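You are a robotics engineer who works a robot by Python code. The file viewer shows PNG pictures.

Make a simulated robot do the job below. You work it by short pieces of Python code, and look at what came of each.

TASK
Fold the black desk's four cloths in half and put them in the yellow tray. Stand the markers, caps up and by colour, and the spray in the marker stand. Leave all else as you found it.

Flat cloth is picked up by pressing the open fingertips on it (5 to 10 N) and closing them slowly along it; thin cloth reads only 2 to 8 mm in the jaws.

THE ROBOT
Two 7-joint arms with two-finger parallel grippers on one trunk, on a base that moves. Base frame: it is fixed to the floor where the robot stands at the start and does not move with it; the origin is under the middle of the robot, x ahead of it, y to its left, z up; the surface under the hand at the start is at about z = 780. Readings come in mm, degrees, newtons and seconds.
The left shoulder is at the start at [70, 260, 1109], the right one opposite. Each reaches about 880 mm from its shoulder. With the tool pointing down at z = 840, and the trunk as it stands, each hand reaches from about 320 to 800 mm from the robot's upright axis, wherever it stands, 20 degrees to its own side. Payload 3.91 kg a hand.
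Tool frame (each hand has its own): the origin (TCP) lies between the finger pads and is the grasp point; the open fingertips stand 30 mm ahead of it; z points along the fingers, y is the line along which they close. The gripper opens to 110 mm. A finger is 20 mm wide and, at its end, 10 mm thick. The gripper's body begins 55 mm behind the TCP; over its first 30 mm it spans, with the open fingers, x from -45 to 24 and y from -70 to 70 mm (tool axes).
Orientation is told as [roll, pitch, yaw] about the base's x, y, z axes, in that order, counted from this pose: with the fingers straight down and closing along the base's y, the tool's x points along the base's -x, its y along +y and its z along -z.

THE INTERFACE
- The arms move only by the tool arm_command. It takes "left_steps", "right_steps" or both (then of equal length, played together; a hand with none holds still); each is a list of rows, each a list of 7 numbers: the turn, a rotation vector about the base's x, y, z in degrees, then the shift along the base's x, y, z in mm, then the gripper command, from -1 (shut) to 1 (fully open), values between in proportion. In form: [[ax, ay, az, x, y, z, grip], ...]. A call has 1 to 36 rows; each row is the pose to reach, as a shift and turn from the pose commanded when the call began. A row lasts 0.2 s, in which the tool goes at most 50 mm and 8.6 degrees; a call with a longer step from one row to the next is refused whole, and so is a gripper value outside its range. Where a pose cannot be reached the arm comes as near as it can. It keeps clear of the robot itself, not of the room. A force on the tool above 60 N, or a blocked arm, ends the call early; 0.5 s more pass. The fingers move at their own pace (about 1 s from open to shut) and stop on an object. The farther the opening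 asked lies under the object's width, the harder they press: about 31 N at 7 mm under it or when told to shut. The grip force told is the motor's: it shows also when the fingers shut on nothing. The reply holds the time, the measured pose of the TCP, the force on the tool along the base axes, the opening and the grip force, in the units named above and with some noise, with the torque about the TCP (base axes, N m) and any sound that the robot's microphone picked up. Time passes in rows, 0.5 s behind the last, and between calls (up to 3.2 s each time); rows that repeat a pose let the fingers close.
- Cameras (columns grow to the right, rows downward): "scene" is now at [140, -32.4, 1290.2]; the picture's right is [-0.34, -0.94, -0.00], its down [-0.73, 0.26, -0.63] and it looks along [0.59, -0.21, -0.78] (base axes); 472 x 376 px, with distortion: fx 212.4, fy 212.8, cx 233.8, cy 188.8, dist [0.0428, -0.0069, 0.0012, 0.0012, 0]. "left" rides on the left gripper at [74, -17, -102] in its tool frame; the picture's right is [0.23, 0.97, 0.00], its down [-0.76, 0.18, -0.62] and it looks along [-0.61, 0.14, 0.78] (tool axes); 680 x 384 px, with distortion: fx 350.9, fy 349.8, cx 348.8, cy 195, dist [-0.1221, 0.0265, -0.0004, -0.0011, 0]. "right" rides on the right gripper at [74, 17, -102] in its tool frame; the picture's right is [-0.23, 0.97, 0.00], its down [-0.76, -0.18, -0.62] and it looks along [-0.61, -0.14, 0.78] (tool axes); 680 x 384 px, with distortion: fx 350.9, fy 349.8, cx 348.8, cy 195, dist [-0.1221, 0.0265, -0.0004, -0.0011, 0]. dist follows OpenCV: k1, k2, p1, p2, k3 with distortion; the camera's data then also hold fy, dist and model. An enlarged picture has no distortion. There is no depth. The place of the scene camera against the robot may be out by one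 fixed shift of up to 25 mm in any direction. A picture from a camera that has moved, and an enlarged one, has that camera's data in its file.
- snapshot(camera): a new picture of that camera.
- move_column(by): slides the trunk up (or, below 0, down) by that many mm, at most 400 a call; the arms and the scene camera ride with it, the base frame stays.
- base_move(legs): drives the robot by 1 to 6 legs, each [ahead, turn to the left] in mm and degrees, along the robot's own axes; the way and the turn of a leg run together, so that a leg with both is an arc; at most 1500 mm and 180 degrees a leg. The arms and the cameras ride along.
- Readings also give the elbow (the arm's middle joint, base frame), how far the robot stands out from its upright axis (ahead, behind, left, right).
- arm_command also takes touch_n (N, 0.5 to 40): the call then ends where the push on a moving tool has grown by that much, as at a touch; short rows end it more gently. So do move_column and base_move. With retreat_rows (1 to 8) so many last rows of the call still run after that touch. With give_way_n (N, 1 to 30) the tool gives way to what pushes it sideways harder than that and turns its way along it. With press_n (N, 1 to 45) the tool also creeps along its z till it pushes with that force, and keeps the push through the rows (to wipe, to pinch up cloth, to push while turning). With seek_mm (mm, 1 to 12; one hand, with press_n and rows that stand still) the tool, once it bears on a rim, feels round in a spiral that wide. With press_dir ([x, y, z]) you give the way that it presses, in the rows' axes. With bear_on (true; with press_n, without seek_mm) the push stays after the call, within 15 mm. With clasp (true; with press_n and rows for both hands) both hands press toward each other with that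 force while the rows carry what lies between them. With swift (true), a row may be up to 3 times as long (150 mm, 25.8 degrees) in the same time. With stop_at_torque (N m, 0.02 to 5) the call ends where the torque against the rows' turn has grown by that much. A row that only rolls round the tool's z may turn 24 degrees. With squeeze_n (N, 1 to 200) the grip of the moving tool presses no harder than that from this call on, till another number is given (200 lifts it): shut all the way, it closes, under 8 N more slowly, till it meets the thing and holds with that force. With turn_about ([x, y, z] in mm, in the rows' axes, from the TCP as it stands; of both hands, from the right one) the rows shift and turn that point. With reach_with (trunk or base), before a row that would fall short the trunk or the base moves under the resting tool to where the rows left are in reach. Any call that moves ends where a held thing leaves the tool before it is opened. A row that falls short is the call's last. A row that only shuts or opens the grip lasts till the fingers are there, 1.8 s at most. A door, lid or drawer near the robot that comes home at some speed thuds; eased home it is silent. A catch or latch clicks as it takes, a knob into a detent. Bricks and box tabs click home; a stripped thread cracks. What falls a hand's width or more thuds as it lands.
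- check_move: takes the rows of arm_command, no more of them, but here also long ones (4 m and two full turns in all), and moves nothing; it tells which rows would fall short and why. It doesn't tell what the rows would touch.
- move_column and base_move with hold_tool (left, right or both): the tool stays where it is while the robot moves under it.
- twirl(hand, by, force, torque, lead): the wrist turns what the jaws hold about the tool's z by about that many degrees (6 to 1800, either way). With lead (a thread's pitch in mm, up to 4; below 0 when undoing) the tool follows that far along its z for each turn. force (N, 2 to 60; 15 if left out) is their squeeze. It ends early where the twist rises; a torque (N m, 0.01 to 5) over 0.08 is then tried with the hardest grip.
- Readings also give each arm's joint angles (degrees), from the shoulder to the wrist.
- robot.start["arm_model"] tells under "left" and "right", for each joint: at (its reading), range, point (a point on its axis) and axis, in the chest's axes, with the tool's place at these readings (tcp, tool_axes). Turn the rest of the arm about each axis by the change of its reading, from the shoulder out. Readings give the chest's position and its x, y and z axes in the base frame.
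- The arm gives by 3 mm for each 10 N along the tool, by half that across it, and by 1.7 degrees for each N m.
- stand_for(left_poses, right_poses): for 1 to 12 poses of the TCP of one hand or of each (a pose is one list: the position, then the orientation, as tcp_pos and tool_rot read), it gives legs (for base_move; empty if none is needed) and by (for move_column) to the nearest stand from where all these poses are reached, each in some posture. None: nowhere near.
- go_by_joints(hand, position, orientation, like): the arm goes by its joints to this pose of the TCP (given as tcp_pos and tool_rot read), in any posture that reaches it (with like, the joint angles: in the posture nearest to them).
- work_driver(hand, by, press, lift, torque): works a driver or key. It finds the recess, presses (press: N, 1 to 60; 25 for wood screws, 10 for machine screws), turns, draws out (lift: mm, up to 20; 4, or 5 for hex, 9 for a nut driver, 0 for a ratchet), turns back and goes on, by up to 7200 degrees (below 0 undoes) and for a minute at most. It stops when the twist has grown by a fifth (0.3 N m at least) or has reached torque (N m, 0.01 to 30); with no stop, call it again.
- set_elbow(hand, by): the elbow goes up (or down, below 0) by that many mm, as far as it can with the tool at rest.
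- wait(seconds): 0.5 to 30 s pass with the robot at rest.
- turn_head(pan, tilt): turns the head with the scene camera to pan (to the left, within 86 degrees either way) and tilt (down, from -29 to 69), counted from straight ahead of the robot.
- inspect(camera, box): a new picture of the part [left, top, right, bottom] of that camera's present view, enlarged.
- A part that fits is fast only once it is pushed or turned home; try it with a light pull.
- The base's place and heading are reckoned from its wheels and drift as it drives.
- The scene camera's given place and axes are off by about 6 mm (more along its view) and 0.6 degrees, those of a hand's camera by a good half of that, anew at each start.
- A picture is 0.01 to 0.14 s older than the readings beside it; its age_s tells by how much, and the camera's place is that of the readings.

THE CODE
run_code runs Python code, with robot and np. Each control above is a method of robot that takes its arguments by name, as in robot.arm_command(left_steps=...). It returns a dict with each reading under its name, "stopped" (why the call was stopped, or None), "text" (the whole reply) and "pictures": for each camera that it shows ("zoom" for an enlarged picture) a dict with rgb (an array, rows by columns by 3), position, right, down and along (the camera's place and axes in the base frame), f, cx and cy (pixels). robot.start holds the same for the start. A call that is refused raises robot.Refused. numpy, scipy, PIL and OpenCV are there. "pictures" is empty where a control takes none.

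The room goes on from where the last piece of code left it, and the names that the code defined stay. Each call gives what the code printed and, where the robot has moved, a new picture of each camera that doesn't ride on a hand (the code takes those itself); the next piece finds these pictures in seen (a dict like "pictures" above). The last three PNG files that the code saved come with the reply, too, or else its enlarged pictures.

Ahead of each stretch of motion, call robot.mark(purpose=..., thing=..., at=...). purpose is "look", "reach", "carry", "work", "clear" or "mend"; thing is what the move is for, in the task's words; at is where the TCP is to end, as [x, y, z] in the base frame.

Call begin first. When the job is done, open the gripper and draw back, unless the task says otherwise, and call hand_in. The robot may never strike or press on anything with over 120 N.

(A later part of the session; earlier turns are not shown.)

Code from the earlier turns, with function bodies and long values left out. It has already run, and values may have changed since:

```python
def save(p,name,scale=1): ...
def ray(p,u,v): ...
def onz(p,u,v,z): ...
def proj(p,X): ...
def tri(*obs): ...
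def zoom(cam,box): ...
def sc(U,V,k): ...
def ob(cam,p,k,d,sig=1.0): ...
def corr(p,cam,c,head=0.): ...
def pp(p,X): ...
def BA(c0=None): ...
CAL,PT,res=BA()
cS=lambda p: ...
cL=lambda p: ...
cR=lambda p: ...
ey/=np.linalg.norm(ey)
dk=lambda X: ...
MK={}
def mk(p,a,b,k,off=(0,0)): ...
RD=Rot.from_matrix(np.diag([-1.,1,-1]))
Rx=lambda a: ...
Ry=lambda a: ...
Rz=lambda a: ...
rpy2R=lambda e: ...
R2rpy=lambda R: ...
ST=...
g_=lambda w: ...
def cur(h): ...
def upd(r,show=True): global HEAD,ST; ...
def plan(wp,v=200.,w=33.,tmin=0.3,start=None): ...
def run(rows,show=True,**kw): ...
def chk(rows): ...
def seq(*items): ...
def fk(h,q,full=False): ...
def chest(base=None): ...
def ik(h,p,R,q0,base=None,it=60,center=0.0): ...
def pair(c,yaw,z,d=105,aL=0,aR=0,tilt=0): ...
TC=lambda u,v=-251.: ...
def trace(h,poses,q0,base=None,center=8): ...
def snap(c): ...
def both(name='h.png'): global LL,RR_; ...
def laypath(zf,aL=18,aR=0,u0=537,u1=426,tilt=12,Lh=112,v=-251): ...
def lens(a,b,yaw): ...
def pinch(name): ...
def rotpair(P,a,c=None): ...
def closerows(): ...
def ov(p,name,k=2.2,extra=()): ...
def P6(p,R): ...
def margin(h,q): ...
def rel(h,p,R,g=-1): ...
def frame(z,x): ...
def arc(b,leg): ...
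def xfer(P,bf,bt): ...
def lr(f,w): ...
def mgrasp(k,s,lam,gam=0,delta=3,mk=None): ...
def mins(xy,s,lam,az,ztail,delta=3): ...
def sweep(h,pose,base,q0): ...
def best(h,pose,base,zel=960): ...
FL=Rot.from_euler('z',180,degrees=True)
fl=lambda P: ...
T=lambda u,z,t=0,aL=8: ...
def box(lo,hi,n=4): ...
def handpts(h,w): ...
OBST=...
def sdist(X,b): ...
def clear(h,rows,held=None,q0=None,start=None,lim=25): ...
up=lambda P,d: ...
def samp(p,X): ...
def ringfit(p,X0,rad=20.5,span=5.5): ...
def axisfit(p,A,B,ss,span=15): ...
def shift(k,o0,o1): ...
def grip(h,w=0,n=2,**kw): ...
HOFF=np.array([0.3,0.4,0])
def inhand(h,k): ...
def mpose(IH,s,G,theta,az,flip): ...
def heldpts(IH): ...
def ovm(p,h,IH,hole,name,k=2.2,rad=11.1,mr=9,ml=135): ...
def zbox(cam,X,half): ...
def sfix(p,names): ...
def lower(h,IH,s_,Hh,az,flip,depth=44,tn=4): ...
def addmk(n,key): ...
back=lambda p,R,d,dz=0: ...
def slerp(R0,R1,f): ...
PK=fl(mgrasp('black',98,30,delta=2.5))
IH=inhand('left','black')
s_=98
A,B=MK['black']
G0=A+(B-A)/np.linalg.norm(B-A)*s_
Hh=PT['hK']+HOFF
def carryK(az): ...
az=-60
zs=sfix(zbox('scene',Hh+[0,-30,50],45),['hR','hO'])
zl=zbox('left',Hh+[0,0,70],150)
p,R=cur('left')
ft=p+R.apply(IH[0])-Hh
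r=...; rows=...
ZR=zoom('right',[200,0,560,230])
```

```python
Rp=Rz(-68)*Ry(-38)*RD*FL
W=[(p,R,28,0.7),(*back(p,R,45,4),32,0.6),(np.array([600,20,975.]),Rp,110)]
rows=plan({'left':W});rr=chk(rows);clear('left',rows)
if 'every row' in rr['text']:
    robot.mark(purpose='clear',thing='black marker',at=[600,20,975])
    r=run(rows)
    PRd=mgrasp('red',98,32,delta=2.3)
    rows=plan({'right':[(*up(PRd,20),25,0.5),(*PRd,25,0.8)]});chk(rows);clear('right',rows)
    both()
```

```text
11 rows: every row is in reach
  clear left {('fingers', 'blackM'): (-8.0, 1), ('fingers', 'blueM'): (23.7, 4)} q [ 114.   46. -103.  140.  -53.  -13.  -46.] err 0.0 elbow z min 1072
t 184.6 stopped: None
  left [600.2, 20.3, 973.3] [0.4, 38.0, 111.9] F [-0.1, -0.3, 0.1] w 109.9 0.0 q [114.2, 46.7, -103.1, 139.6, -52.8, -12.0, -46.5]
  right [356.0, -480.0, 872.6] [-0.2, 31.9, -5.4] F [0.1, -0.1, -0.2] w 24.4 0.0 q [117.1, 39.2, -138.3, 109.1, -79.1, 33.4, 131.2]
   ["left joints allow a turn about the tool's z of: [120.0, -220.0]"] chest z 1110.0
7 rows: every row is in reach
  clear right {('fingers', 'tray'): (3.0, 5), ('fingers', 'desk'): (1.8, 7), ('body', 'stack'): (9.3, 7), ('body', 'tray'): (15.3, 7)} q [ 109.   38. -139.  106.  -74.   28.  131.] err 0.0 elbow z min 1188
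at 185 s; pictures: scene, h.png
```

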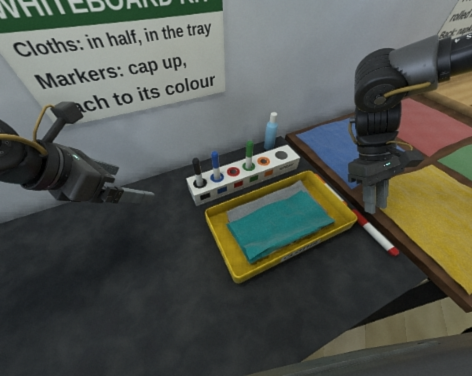

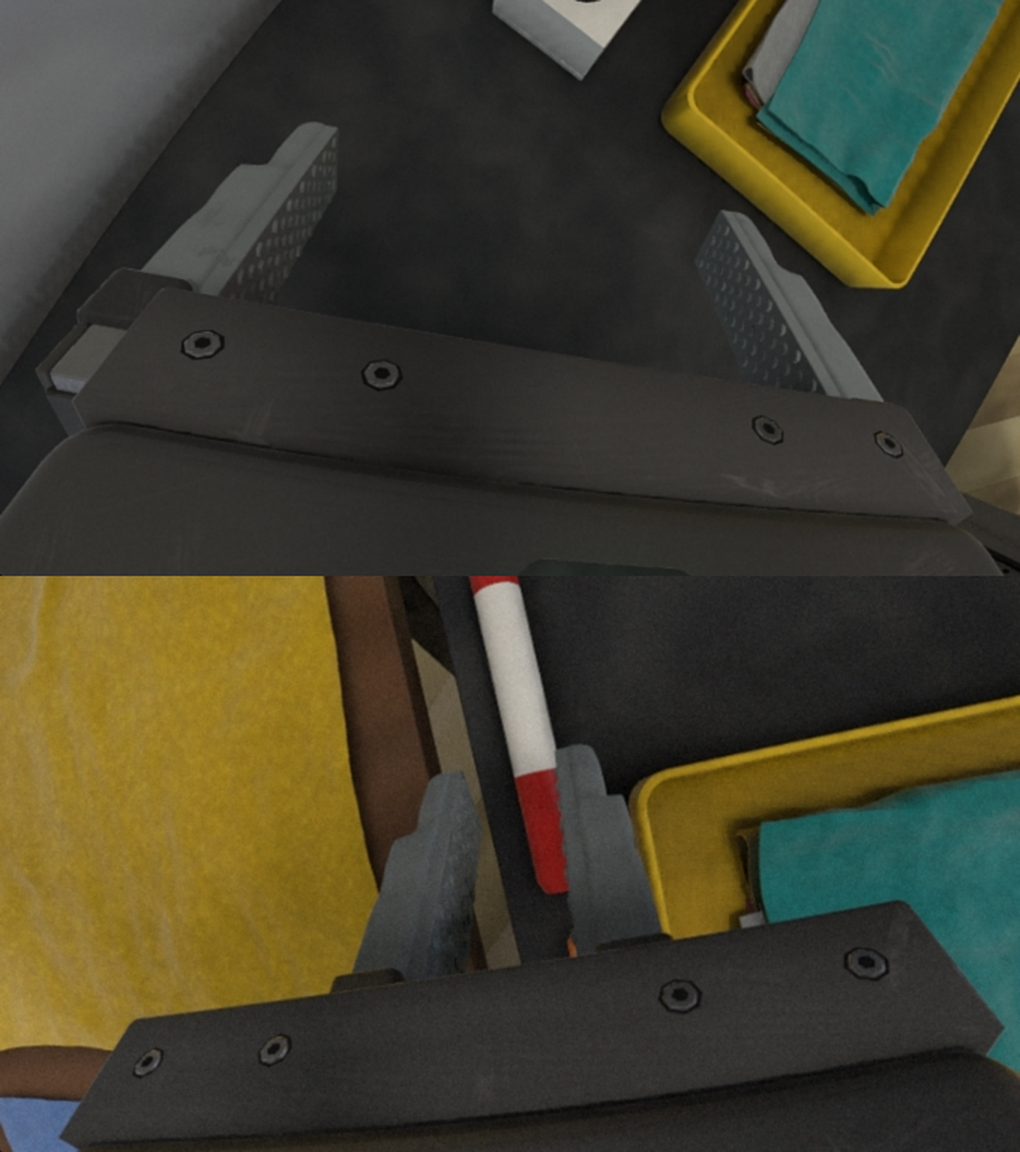

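```python
robot.mark(purpose='reach',thing='red marker',at=PRd[0].round().tolist())
r=run(rows,touch_n=6)
if r['stopped'] is None: grip('right')
IH=inhand('right','red');print(IH)
s_=98;A,B=MK['red'];G0=A+(B-A)/np.linalg.norm(B-A)*s_;Hh=PT['hR']+HOFF
def carryR(az): return [mpose(IH,s_,G0+[0,-1,55],3,-4,0),mpose(IH,s_,G0+[70,35,135],32,-4+0.3*(az+4),0),mpose(IH,s_,[565,-300,955],76,-4+0.8*(az+4),0),mpose(IH,s_,Hh+[-6,0,s_+20],89,az,0),mpose(IH,s_,Hh+[0,0,s_+8],90,az,0)]
for az in (-4,10,22):
    W=carryR(az)
    rows=plan({'right':[(*w,0) for w in W]},tmin=0.5)
    rows2=plan({'right':[(*w,0) for w in W+[mpose(IH,s_,Hh+[0,0,s_-43],90,az,0)]]},tmin=0.5)
    print(az);chk(rows2);clear('right',rows,heldpts(IH));clear('right',rows2)
both()
```

```text
t 187.5 stopped: None
  left [600.3, 20.5, 973.3] [0.4, 38.0, 111.8] F [-0.1, -0.2, 0.0] w 109.9 0.0 q [114.3, 46.7, -103.1, 139.5, -52.9, -12.0, -46.5]
  right [356.9, -478.7, 812.8] [-0.1, 32.0, -4.4] F [-0.1, 0.0, -0.1] w 24.4 0.0 q [108.5, 38.2, -138.1, 105.8, -75.0, 27.6, 131.4]
   ["right joints allow a turn about the tool's z of: [40.0, -300.0]"] chest z 1110.0
t 188.2 stopped: None
  left [600.3, 20.5, 973.3] [0.4, 38.0, 111.8] F [-0.1, -0.3, 0.1] w 109.9 0.0 q [114.2, 46.7, -103.1, 139.5, -52.9, -12.0, -46.5]
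  right [357.1, -478.8, 812.6] [-0.1, 32.1, -4.4] F [0.1, -0.1, -0.1] w 16.6 30.6 q [108.4, 38.2, -138.1, 105.7, -75.0, 27.6, 131.4]
   ["right joints allow a turn about the tool's z of: [40.0, -300.0]"] chest z 1110.0
(array([83.4,  0. , 80.2]), array([-0.8,  0. , -0.5]))
-4
22 rows: right hand would fall short: row 13, 14, 15, 16, 17, 18, 19, 20, 21, 22 (row 13: joint 3, 7 at its end (1 is at the shoulder); short by 4.0 mm and 1.0 degrees; another posture of the arm reaches the last pose; with reach_with the robot looks for a place from which the rows are in reach)
  clear right {('fingers', 'desk'): (18.4, 1), ('fingers', 'tray'): (7.4, 1), ('held', 'desk'): (15.6, 1), ('held', 'tray'): (21.5, 1), ('held', 'stand'): (4.8, 19), ('fingers', 'blueM'): (23.5, 19), ('fingers', 'greenM'): (24.5, 19)} q [ 128.    7. -147.  129.  -21.  -53.  172.] err 17.2 elbow z min 1198
  clear right {('fingers', 'desk'): (17.9, 1), ('fingers', 'tray'): (16.2, 1)} q [ 120.    6. -147.  127.  -23.  -60.  172.] err 12.8 elbow z min 1198
10
22 rows: every row is in reach
  clear right {('fingers', 'desk'): (18.6, 1), ('fingers', 'tray'): (7.5, 1), ('held', 'desk'): (15.7, 1), ('held', 'tray'): (21.5, 1), ('held', 'stand'): (4.8, 19), ('fingers', 'greenM'): (24.2, 19), ('fingers', 'blueM'): (24.9, 19)} q [ 105.   33. -112.  129.  -39.  -48.  140.] err 0.1 elbow z min 1187
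  clear right {('fingers', 'desk'): (18.1, 1), ('fingers', 'tray'): (16.2, 1), ('fingers', 'greenM'): (24.3, 21)} q [  96.   34. -112.  126.  -28.  -53.  126.] err 0.0 elbow z min 1131
22
22 rows: every row is in reach
  clear right {('fingers', 'desk'): (19.0, 1), ('fingers', 'tray'): (7.7, 1), ('held', 'desk'): (16.2, 1), ('held', 'tray'): (21.6, 1), ('held', 'stand'): (4.8, 19), ('fingers', 'greenM'): (23.5, 19)} q [ 101.   41. -110.  126.  -25.  -35.  116.] err 0.1 elbow z min 1161
  clear right {('fingers', 'desk'): (18.5, 1), ('fingers', 'tray'): (16.3, 1), ('fingers', 'greenM'): (19.3, 21)} q [  93.   41. -111.  123.  -17.  -37.  106.] err 0.0 elbow z min 1116
at 188 s; pictures: scene, h.png
```

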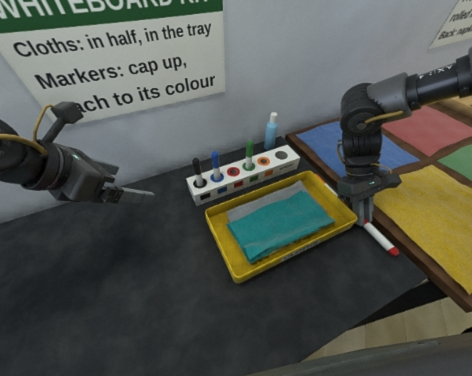

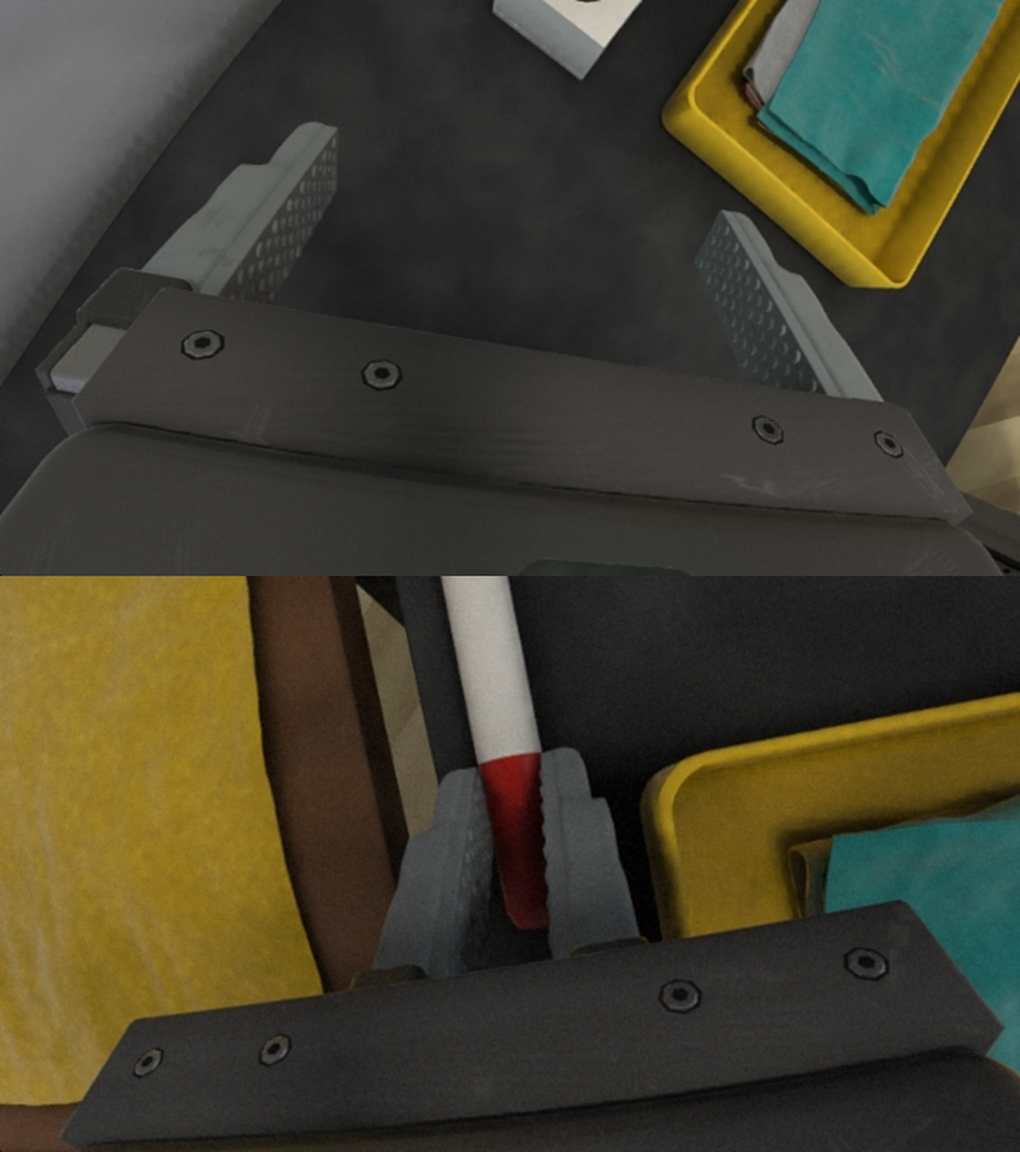

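```python
az=16;rows=plan({'right':[(*w,0) for w in carryR(az)]},tmin=0.5);rr=chk(rows)
if 'every row' in rr['text']:
    robot.mark(purpose='carry',thing='red marker',at=mpose(IH,s_,Hh+[0,0,s_-43],90,az,0)[0].round().tolist())
    r=run(rows);print(ST['right_elbow'])
    zs=sfix(zbox('scene',Hh+[0,0,50],45),['hO']);ovm(zs,'right',IH,Hh,'a.png',2.5)
    zl=cR(snap('right'));ovm(zl,'right',IH,Hh,'b.png',1.5)
```

```text
19 rows: every row is in reach
t 192.4 stopped: None
  left [600.3, 20.3, 973.3] [0.4, 38.0, 111.8] F [0.0, -0.4, 0.1] w 109.9 0.1 q [114.1, 46.7, -103.2, 139.5, -52.8, -12.2, -46.6]
  right [612.8, -258.0, 950.4] [0.1, -58.0, 16.1] F [-0.1, 0.0, -0.3] w 16.6 31.0 q [103.2, 37.5, -110.9, 127.4, -29.9, -42.0, 125.5]
   ["right joints allow a turn about the tool's z of: [40.0, -300.0]"] chest z 1110.8
[328.0, -549.0, 1173.0]
scene shift [2.7 1.1 0. ] 0
foot - hole [-0.3 -0.2  8.3] axis [ -0.1  -0.1 100. ]
foot - hole [-0.3 -0.2  8.3] axis [ -0.1  -0.1 100. ]
at 192 s; pictures: scene, a.png, b.png
```

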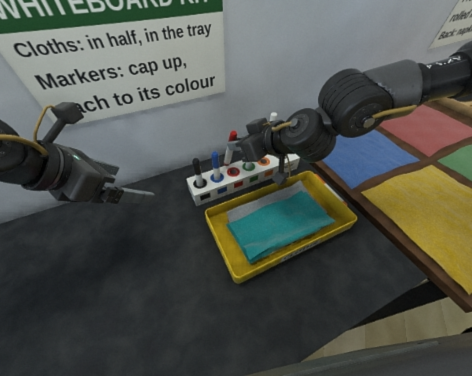

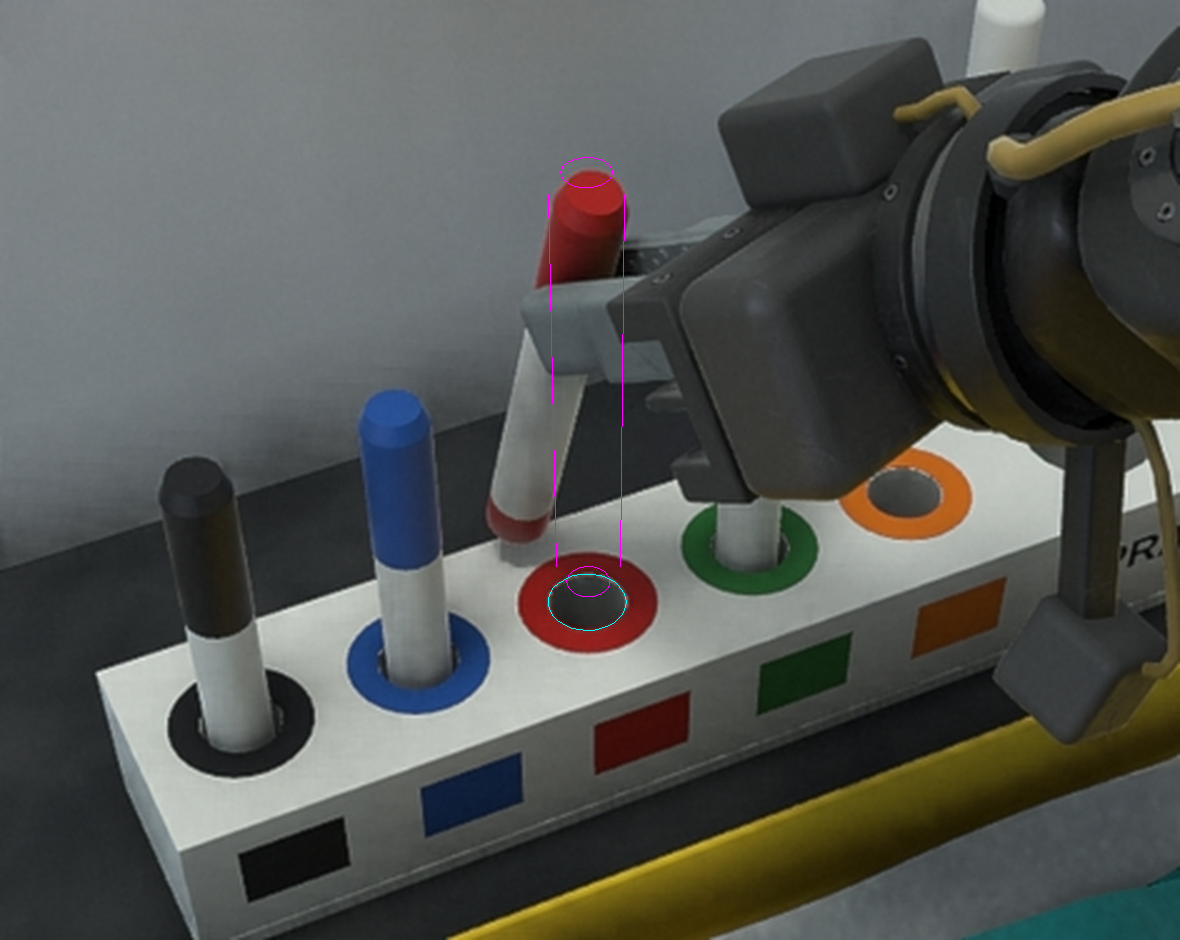

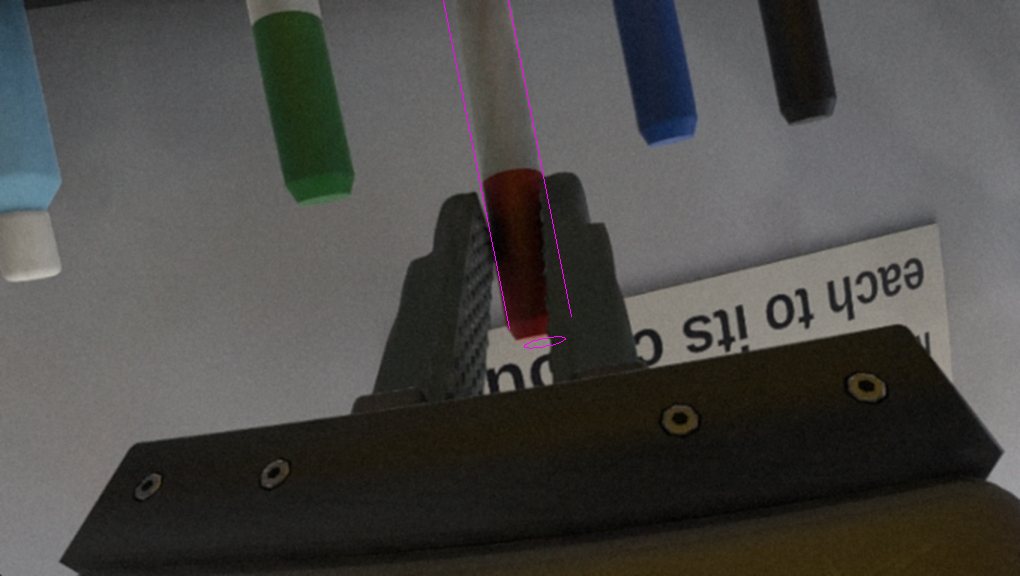

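```python
def onplane(p,u,v,h):
    P_,R_=cur(h);o,r_=ray(p,u,v);o=R_.inv().apply(o-P_);r_=R_.inv().apply(r_);return o-r_*o[1]/r_[1]
top=onplane(zs,*sc(596,192,2.5),'right');low=onplane(zs,*sc(518,512,2.5),'right')
d=(top-low)/np.linalg.norm(top-low);print(top,low,d*100,np.degrees(np.arccos(d@IH[1])),np.linalg.norm(top-low))
IH2=(top-d*134.5,d);print(IH2[0],'old top',IH[0]+IH[1]*134.5)
for x in (-10,-5,0,5): print(x,IH2[0]+d*(x-IH2[0][0])/d[0],(x-IH2[0][0])/d[0])
zs=sfix(zbox('scene',Hh+[10,0,65],32),[]);ovm(zs,'right',IH2,Hh,'a.png',2.5)
zl=cR(zoom('right',[230,0,460,240]));ovm(zl,'right',IH2,Hh,'b.png',2)
```

```text
[-25.9   0.    7.8] [61.7  0.  99.2] [-69.2   0.  -72.2] 14.122158081936865 126.65852458760226
[ 67.1   0.  104.9] old top [-30.5   0.    8.7]
-10 [-10.    0.   24.4] 111.44747935020983
-5 [-5.   0.  29.6] 104.22058218524094
0 [ 0.   0.  34.8] 96.99368502027207
5 [ 5.   0.  40.1] 89.76678785530318
scene shift [2.7 1.1 0. ] 0
foot - hole [28.1  8.   9.1] axis [-23.6  -6.9  96.9]
foot - hole [28.1  8.   9.1] axis [-23.6  -6.9  96.9]
at 192 s; pictures: a.png, b.png
```

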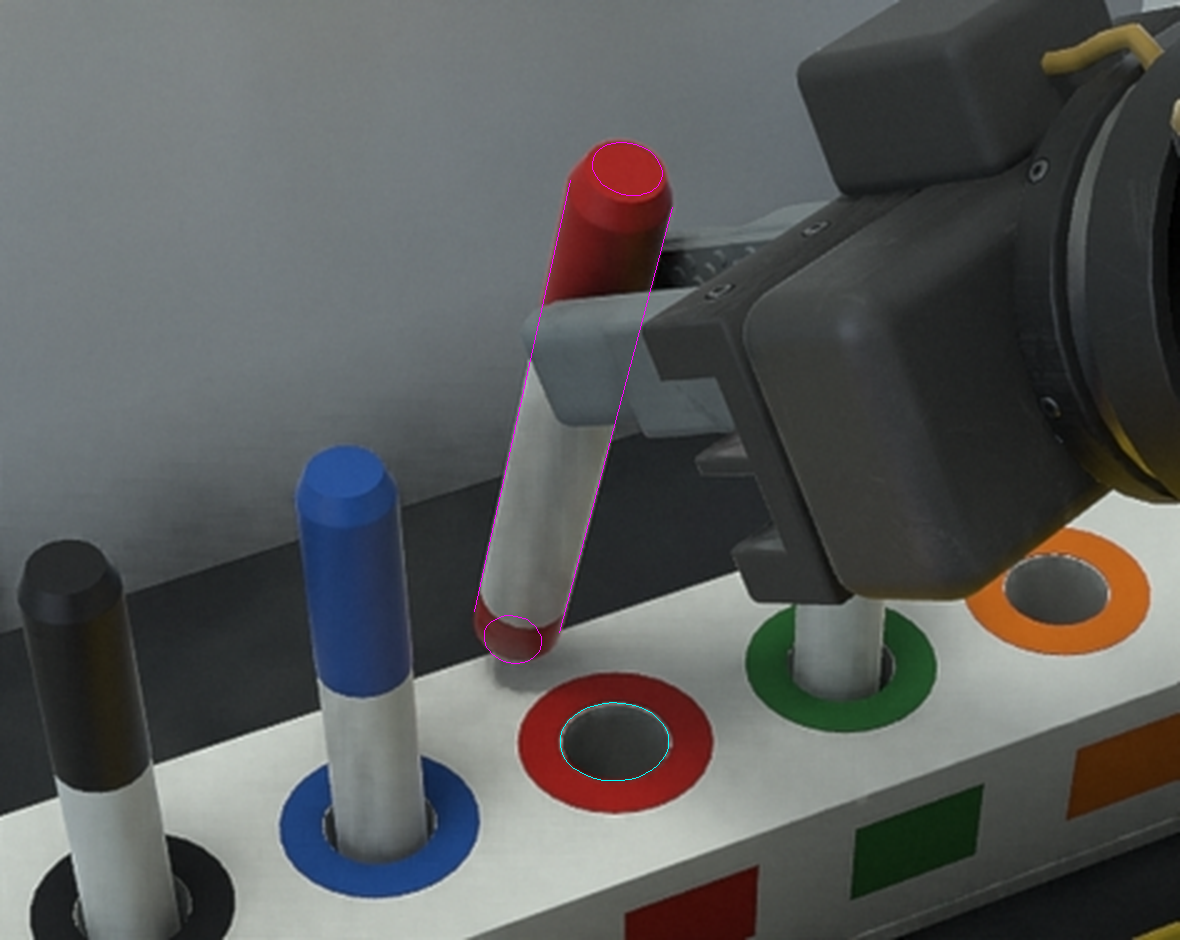

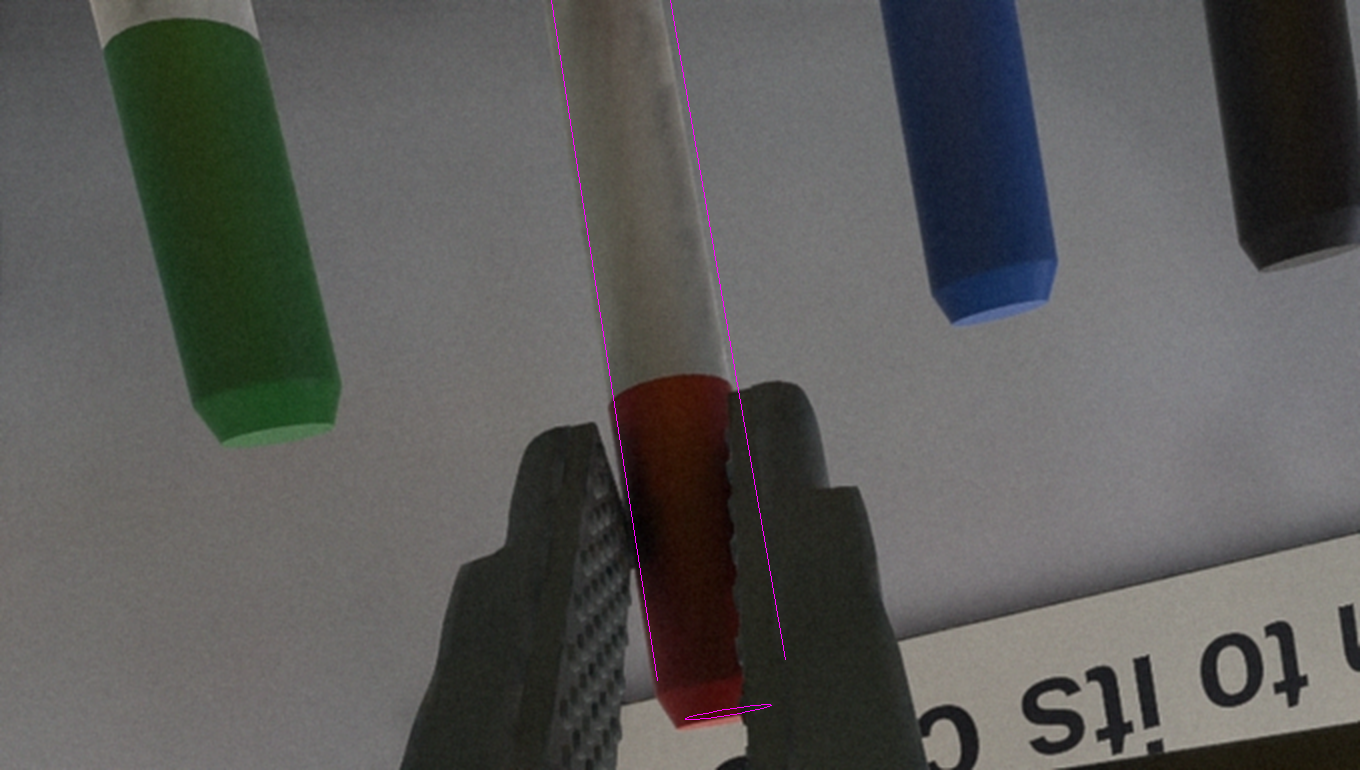

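```python
IH=IH2;s_=110
rows=plan({'right':[(*mpose(IH,s_,Hh+[0,0,s_+7],90,az,0),0,1.4)]});rr=chk(rows);clear('right',rows,heldpts(IH))
robot.mark(purpose='mend',thing='red marker',at=mpose(IH,s_,Hh+[0,0,s_+7],90,az,0)[0].round().tolist())
r=run(rows)
zs=sfix(zbox('scene',Hh+[10,0,65],32),[]);ovm(zs,'right',IH,Hh,'a.png',2.5)
zl=cR(zoom('right',[230,0,460,240]));ovm(zl,'right',IH,Hh,'b.png',1.5)
```

```text
7 rows: every row is in reach
  clear right {('fingers', 'greenM'): (23.5, 7), ('held', 'stand'): (3.6, 5)} q [ 113.   31. -112.  122.  -45.  -25.  141.] err 0.1 elbow z min 1179
t 194.2 stopped: None
  left [600.3, 20.7, 973.3] [0.4, 38.0, 111.8] F [-0.2, -0.2, 0.1] w 109.9 0.0 q [114.1, 46.7, -103.2, 139.5, -52.8, -12.2, -46.5]
  right [612.4, -257.2, 957.2] [-0.3, -43.7, 16.1] F [0.0, 0.1, -0.3] w 16.6 30.6 q [112.5, 30.6, -111.9, 122.5, -45.5, -24.8, 141.5]
   ["right joints allow a turn about the tool's z of: [30.0, -320.0]"] chest z 1110.8
scene shift [2.7 1.1 0. ] 0
foot - hole [-0.4 -0.   6.2] axis [  0.    0.4 100. ]
foot - hole [-0.4 -0.   6.2] axis [  0.    0.4 100. ]
at 194 s; pictures: scene, a.png, b.png
```

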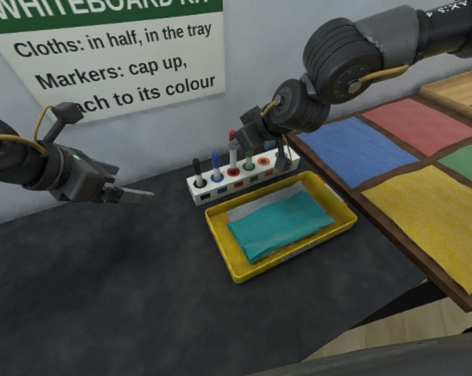

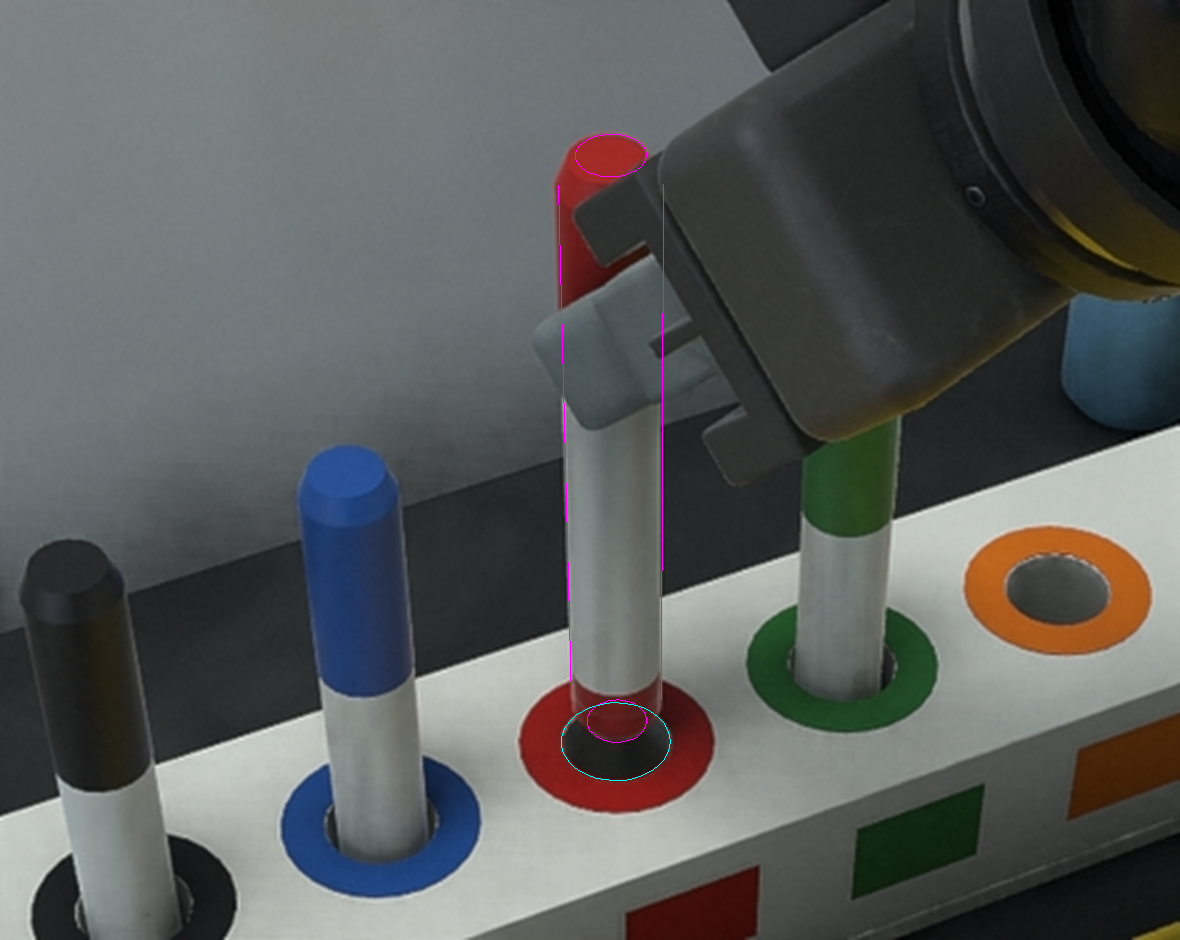

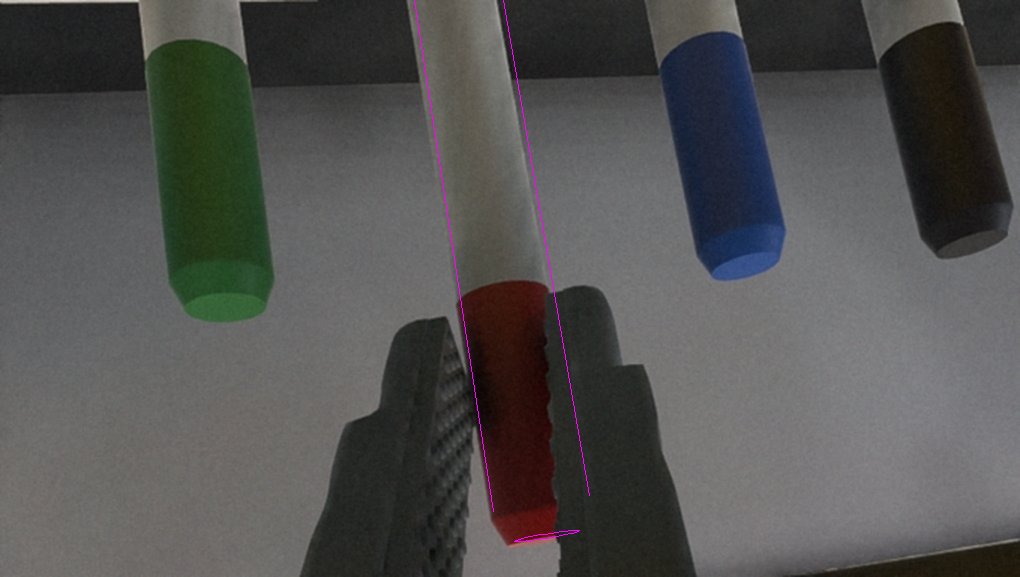

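```python
robot.mark(purpose='carry',thing='red marker',at=mpose(IH,s_,Hh+[0,0,s_-43],90,az,0)[0].round().tolist())
r=lower('right',IH,s_,Hh,az,0,depth=42.5)
p,R=cur('right');ft=p+R.apply(IH[0])-Hh
if ft[2]<-36:
    addmk('redM','hR')
    PO=mgrasp('orange',93,20,gam=5,delta=3.8)
    W=[(p,R,27,0.7),(*back(p,R,50,0),28,0.6),(np.array([535,-380,940.]),slerp(R,PO[1],0.5),26),(PO[0]+[3,-2,85],slerp(R,PO[1],0.93),24),(PO[0]+[0,-5,45],PO[1],24,0.6)]
    rows=plan({'right':W});rr=chk(rows);clear('right',rows)
    chk(plan({'right':W+[(*PO,24)]}))
```

```text
t 197.0 stopped: None
  left [600.3, 20.4, 973.3] [0.4, 38.0, 111.8] F [-0.1, -0.4, 0.1] w 109.9 0.1 q [114.2, 46.7, -103.2, 139.5, -52.8, -12.1, -46.5]
  right [613.3, -257.9, 908.7] [0.2, -44.0, 15.8] F [0.0, -0.1, -0.2] w 16.6 31.4 q [105.9, 30.8, -113.9, 121.4, -40.7, -30.6, 136.1]
   ["right joints allow a turn about the tool's z of: [40.0, -310.0]"] chest z 1110.5
foot [  0.9   0.2 -42.2]
20 rows: every row is in reach
  clear right {('fingers', 'greenM'): (8.2, 4), ('fingers', 'redM'): (-7.3, 1), ('fingers', 'blueM'): (18.3, 4), ('fingers', 'tray'): (11.1, 20)} q [ 110.   29. -136.   81.  -73.   38.  117.] err 0.1 elbow z min 1191
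21 rows: every row is in reach
at 197 s; pictures: scene
```

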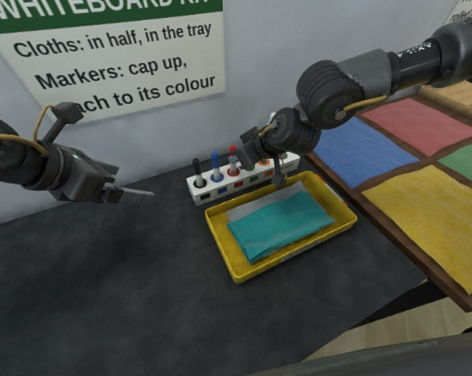

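```python
robot.mark(purpose='reach',thing='orange marker',at=PO[0].round().tolist())
r=run(rows)
ZR=zoom('right',[170,0,560,230]);print('orange',axisfit(cR(ZR),*MK['orange'],[22,30,40,50,60,70,80]));save(ZR,'a.png',2)
save(zoom('scene',[170,110,380,270]),'c.png',2)
```

```text
t 201.9 stopped: None
  left [600.5, 20.6, 973.2] [0.4, 38.0, 111.8] F [-0.2, -0.2, 0.1] w 109.9 0.0 q [114.3, 46.7, -103.1, 139.5, -52.9, -12.0, -46.5]
  right [498.0, -489.3, 858.8] [5.4, 20.1, -2.2] F [0.0, -0.2, -0.1] w 24.6 0.1 q [110.8, 28.3, -137.0, 80.9, -72.9, 38.6, 117.2]
   ["right joints allow a turn about the tool's z of: [60.0, -290.0]"] chest z 1109.9
orange [(30.0, -0.4, 18.0), (40.0, -0.3, 18.2), (50.0, -0.3, 18.2), (60.0, -0.3, 18.2), (70.0, -0.1, 18.2), (80.0, -0.1, 18.2)]
at 202 s; pictures: scene, a.png, c.png
```

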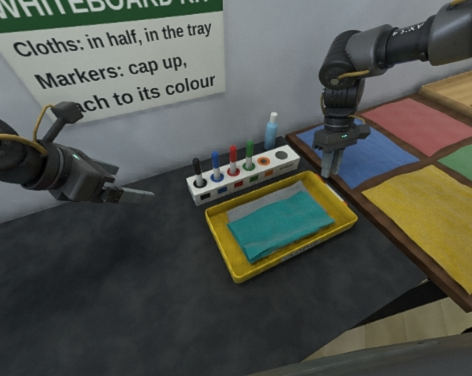

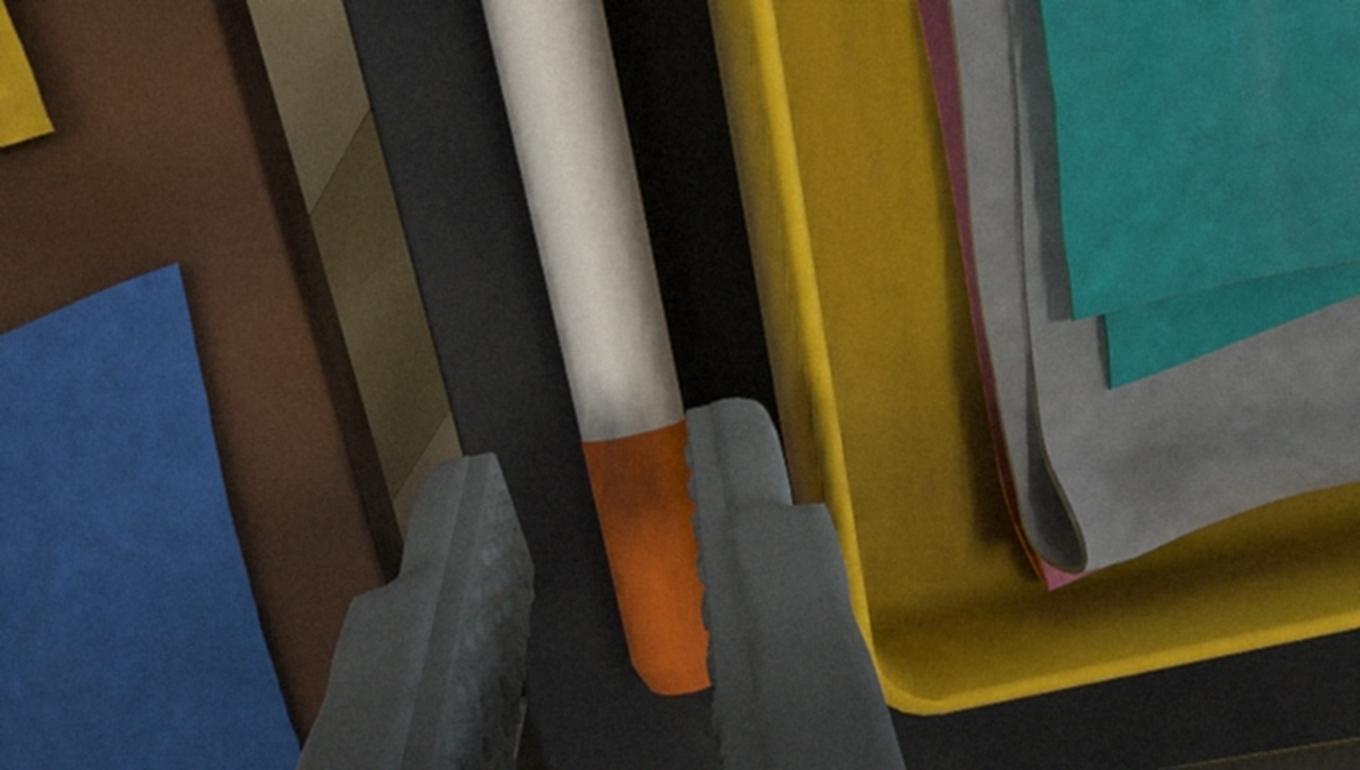

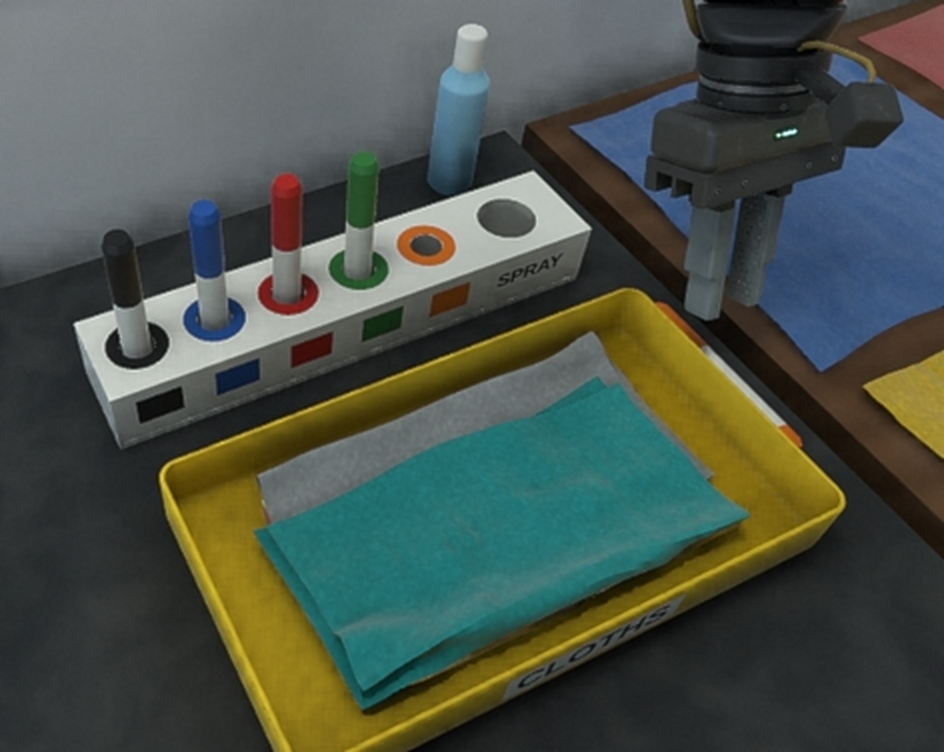

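```python
p=cR(ZR)
print('wall foot',[dk(onz(p,*sc(*q,2),780)) for q in [(715,50),(765,340)]])
print('rim outer',[dk(onz(p,*sc(*q,2),820)) for q in [(757,50),(800,330)]],'inner',[dk(onz(p,*sc(*q,2),820)) for q in [(780,50),(822,330)]])
print('desk edge',[dk(onz(p,*sc(*q,2),780)) for q in [(356,50),(430,340)]])
shift('orange',-0.6,0.2);print([dk(x) for x in MK['orange']],'cap line',dk(onz(p,*sc(634,433,2),798)))
PO=mgrasp('orange',93,20,gam=5,delta=3.8);POs=(PO[0]-ey*2.0,PO[1])
rows=plan({'right':[(POs[0]+[0,-1.5,22],POs[1],24,0.6),(*POs,24,0.9)]});chk(rows);clear('right',rows)
```

```text
wall foot [array([ 459.9, -421. ,  780. ]), array([ 506.6, -421.1,  780. ])]
rim outer [array([ 468.4, -420.9,  820. ]), array([ 504.3, -421.2,  820. ])] inner [array([ 469. , -417.9,  820. ]), array([ 504.9, -418.2,  820. ])]
desk edge [array([ 447.3, -478.4,  780. ]), array([ 493.8, -478.8,  780. ])]
[array([ 428.1, -447.1,  789. ]), array([ 564.3, -447.1,  789. ])] cap line [ 515.5 -447.1  798. ]
8 rows: every row is in reach
  clear right {('fingers', 'tray'): (1.4, 8), ('fingers', 'desk'): (0.1, 8)} q [ 106.   28. -137.   80.  -69.   35.  119.] err 0.0 elbow z min 1181
at 202 s; pictures: scene
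```

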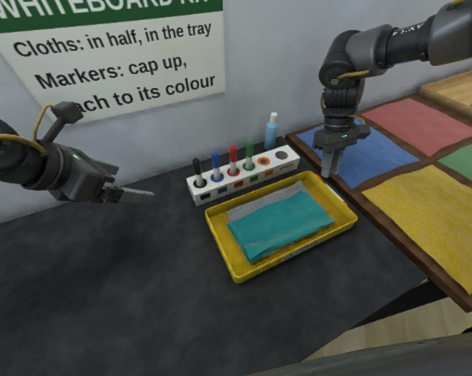

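```python
OBST['tray']=([378,-421,780],[567,-80,820])
PO=mgrasp('orange',93,20,gam=4,delta=4.0);POs=(PO[0]-ey*1.0,PO[1])
rows=plan({'right':[(POs[0]+[0,-1.5,22],POs[1],24,0.6),(*POs,24,0.9)]});clear('right',rows)
r=run(rows,touch_n=5)
if cur('right')[0][2]<POs[0][2]+1.5: grip('right')
IH=inhand('right','orange');print(IH)
s_=93;A,B=MK['orange'];G0=A+(B-A)/np.linalg.norm(B-A)*s_;Hh=PT['hO']+HOFF
def carryO(az): return [mpose(IH,s_,G0+[0,-3,55],3,-4,0),mpose(IH,s_,G0+[25,15,125],35,-4+0.3*(az+4),0),mpose(IH,s_,[585,-385,948],76,-4+0.8*(az+4),0),mpose(IH,s_,Hh+[-5,-2,s_+20],89,az,0),mpose(IH,s_,Hh+[0,0,s_+8],90,az,0)]
for az in (8,20,30):
    W=carryO(az)
    rows=plan({'right':[(*w,0) for w in W]},tmin=0.5)
    rows2=plan({'right':[(*w,0) for w in W+[mpose(IH,s_,Hh+[0,0,s_-38],90,az,0)]]},tmin=0.5)
    print(az);chk(rows2);clear('right',rows,heldpts(IH));clear('right',rows2)
save(snap('right'),'a.png',1.5)
```

```text
clear right {('fingers', 'tray'): (2.0, 8), ('fingers', 'desk'): (0.3, 8)} q [ 106.   28. -136.   80.  -69.   34.  120.] err 0.0 elbow z min 1182
t 204.2 stopped: None
  left [600.4, 20.6, 973.3] [0.4, 38.0, 111.8] F [-0.2, -0.2, 0.0] w 109.9 0.1 q [114.3, 46.7, -103.1, 139.5, -52.9, -12.0, -46.5]
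  right [497.8, -485.8, 813.4] [4.7, 19.9, -2.4] F [-0.1, -0.1, -0.1] w 24.6 0.2 q [105.4, 28.4, -135.7, 80.1, -70.1, 34.2, 119.3]
   ["right joints allow a turn about the tool's z of: [50.0, -290.0]"] chest z 1109.9
t 205.2 stopped: None
  left [600.4, 20.5, 973.3] [0.4, 38.0, 111.8] F [-0.1, -0.2, 0.1] w 109.9 0.1 q [114.3, 46.7, -103.1, 139.5, -52.9, -12.0, -46.5]
  right [497.5, -485.3, 813.1] [4.2, 20.1, -2.5] F [0.2, -0.3, 0.4] w 16.6 31.1 q [105.4, 28.1, -135.8, 80.2, -70.3, 34.0, 119.6]
   ["right joints allow a turn about the tool's z of: [50.0, -290.0]"] chest z 1109.9
(array([87.1,  0. , 57.8]), array([-0.9,  0. , -0.3]))
8
22 rows: every row is in reach
  clear right {('fingers', 'desk'): (18.2, 1), ('fingers', 'tray'): (8.3, 1), ('held', 'desk'): (16.3, 1), ('held', 'tray'): (18.9, 1), ('held', 'stand'): (4.7, 19), ('fingers', 'greenM'): (22.9, 19)} q [  91.   55. -112.  127.    2.  -44.   92.] err 0.1 elbow z min 1102
  clear right {('fingers', 'desk'): (18.1, 1), ('fingers', 'tray'): (15.3, 1), ('cam', 'stack'): (9.5, 22), ('cam', 'tray'): (15.5, 22)} q [  82.   54. -113.  124.   13.  -43.   81.] err 0.0 elbow z min 1065
20
22 rows: every row is in reach
  clear right {('fingers', 'desk'): (18.7, 1), ('fingers', 'tray'): (8.6, 1), ('held', 'desk'): (16.7, 1), ('held', 'tray'): (18.9, 1), ('held', 'stand'): (4.7, 19), ('fingers', 'greenM'): (23.8, 19)} q [  94.   58. -115.  122.    2.  -25.   88.] err 0.0 elbow z min 1111
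  clear right {('fingers', 'desk'): (18.5, 1), ('fingers', 'tray'): (15.5, 1), ('cam', 'stack'): (9.5, 22), ('cam', 'tray'): (15.5, 22)} q [  87.   56. -117.  119.   10.  -24.   82.] err 0.0 elbow z min 1082
30
22 rows: every row is in reach
  clear right {('fingers', 'desk'): (17.9, 1), ('fingers', 'tray'): (8.0, 1), ('held', 'desk'): (16.0, 1), ('held', 'tray'): (18.9, 1), ('held', 'stand'): (4.7, 20), ('fingers', 'greenM'): (25.0, 20)} q [  95.   59. -117.  116.    2.   -8.   86.] err 0.0 elbow z min 1116
  clear right {('fingers', 'desk'): (18.9, 1), ('fingers', 'tray'): (15.6, 1), ('cam', 'tray'): (15.5, 22), ('cam', 'stack'): (12.2, 22)} q [  89.   57. -118.  113.    8.   -8.   81.] err 0.0 elbow z min 1091
at 205 s; pictures: scene, a.png
```

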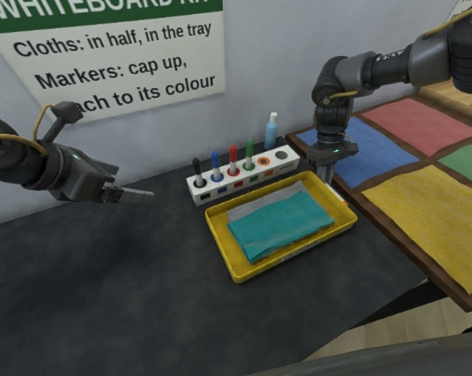

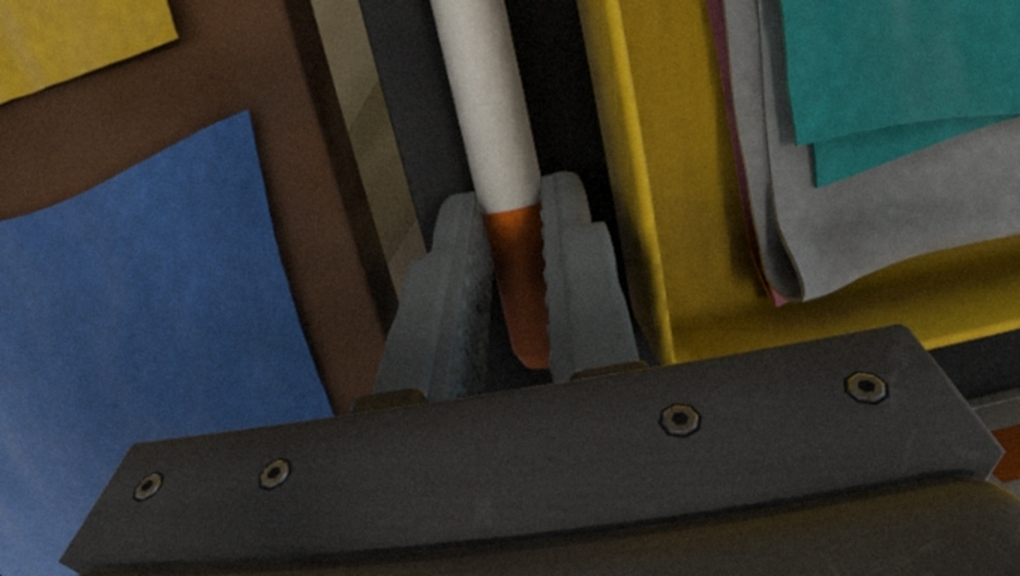

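```python
az=18;rows=plan({'right':[(*w,0) for w in carryO(az)]},tmin=0.5);rr=chk(rows)
if 'every row' in rr['text']:
    robot.mark(purpose='carry',thing='orange marker',at=mpose(IH,s_,Hh+[0,0,s_-38],90,az,0)[0].round().tolist())
    r=run(rows);print(ST['right_elbow'])
    zs=sfix(zbox('scene',Hh+[10,0,60],32),[]);ovm(zs,'right',IH,Hh,'a.png',2.5)
    zl=cR(snap('right'));ovm(zl,'right',IH,Hh,'b.png',1.5)
```

```text
19 rows: every row is in reach
t 209.4 stopped: None
  left [600.3, 20.4, 973.3] [0.4, 38.0, 111.8] F [-0.2, -0.4, 0.1] w 109.9 0.1 q [114.2, 46.7, -103.2, 139.5, -52.8, -12.1, -46.5]
  right [605.9, -362.4, 938.9] [-0.1, -70.0, 18.2] F [-0.1, 0.0, -0.3] w 16.6 31.0 q [90.5, 58.1, -111.0, 122.8, 0.5, -27.7, 88.1]
   ["right joints allow a turn about the tool's z of: [80.0, -260.0]"] chest z 1110.3
[214.0, -613.0, 1101.0]
scene shift [2.7 1.1 0. ] 0
foot - hole [0.3 0.1 8.6] axis [ -0.3  -0.  100. ]
foot - hole [0.3 0.1 8.6] axis [ -0.3  -0.  100. ]
at 209 s; pictures: scene, a.png, b.png
```

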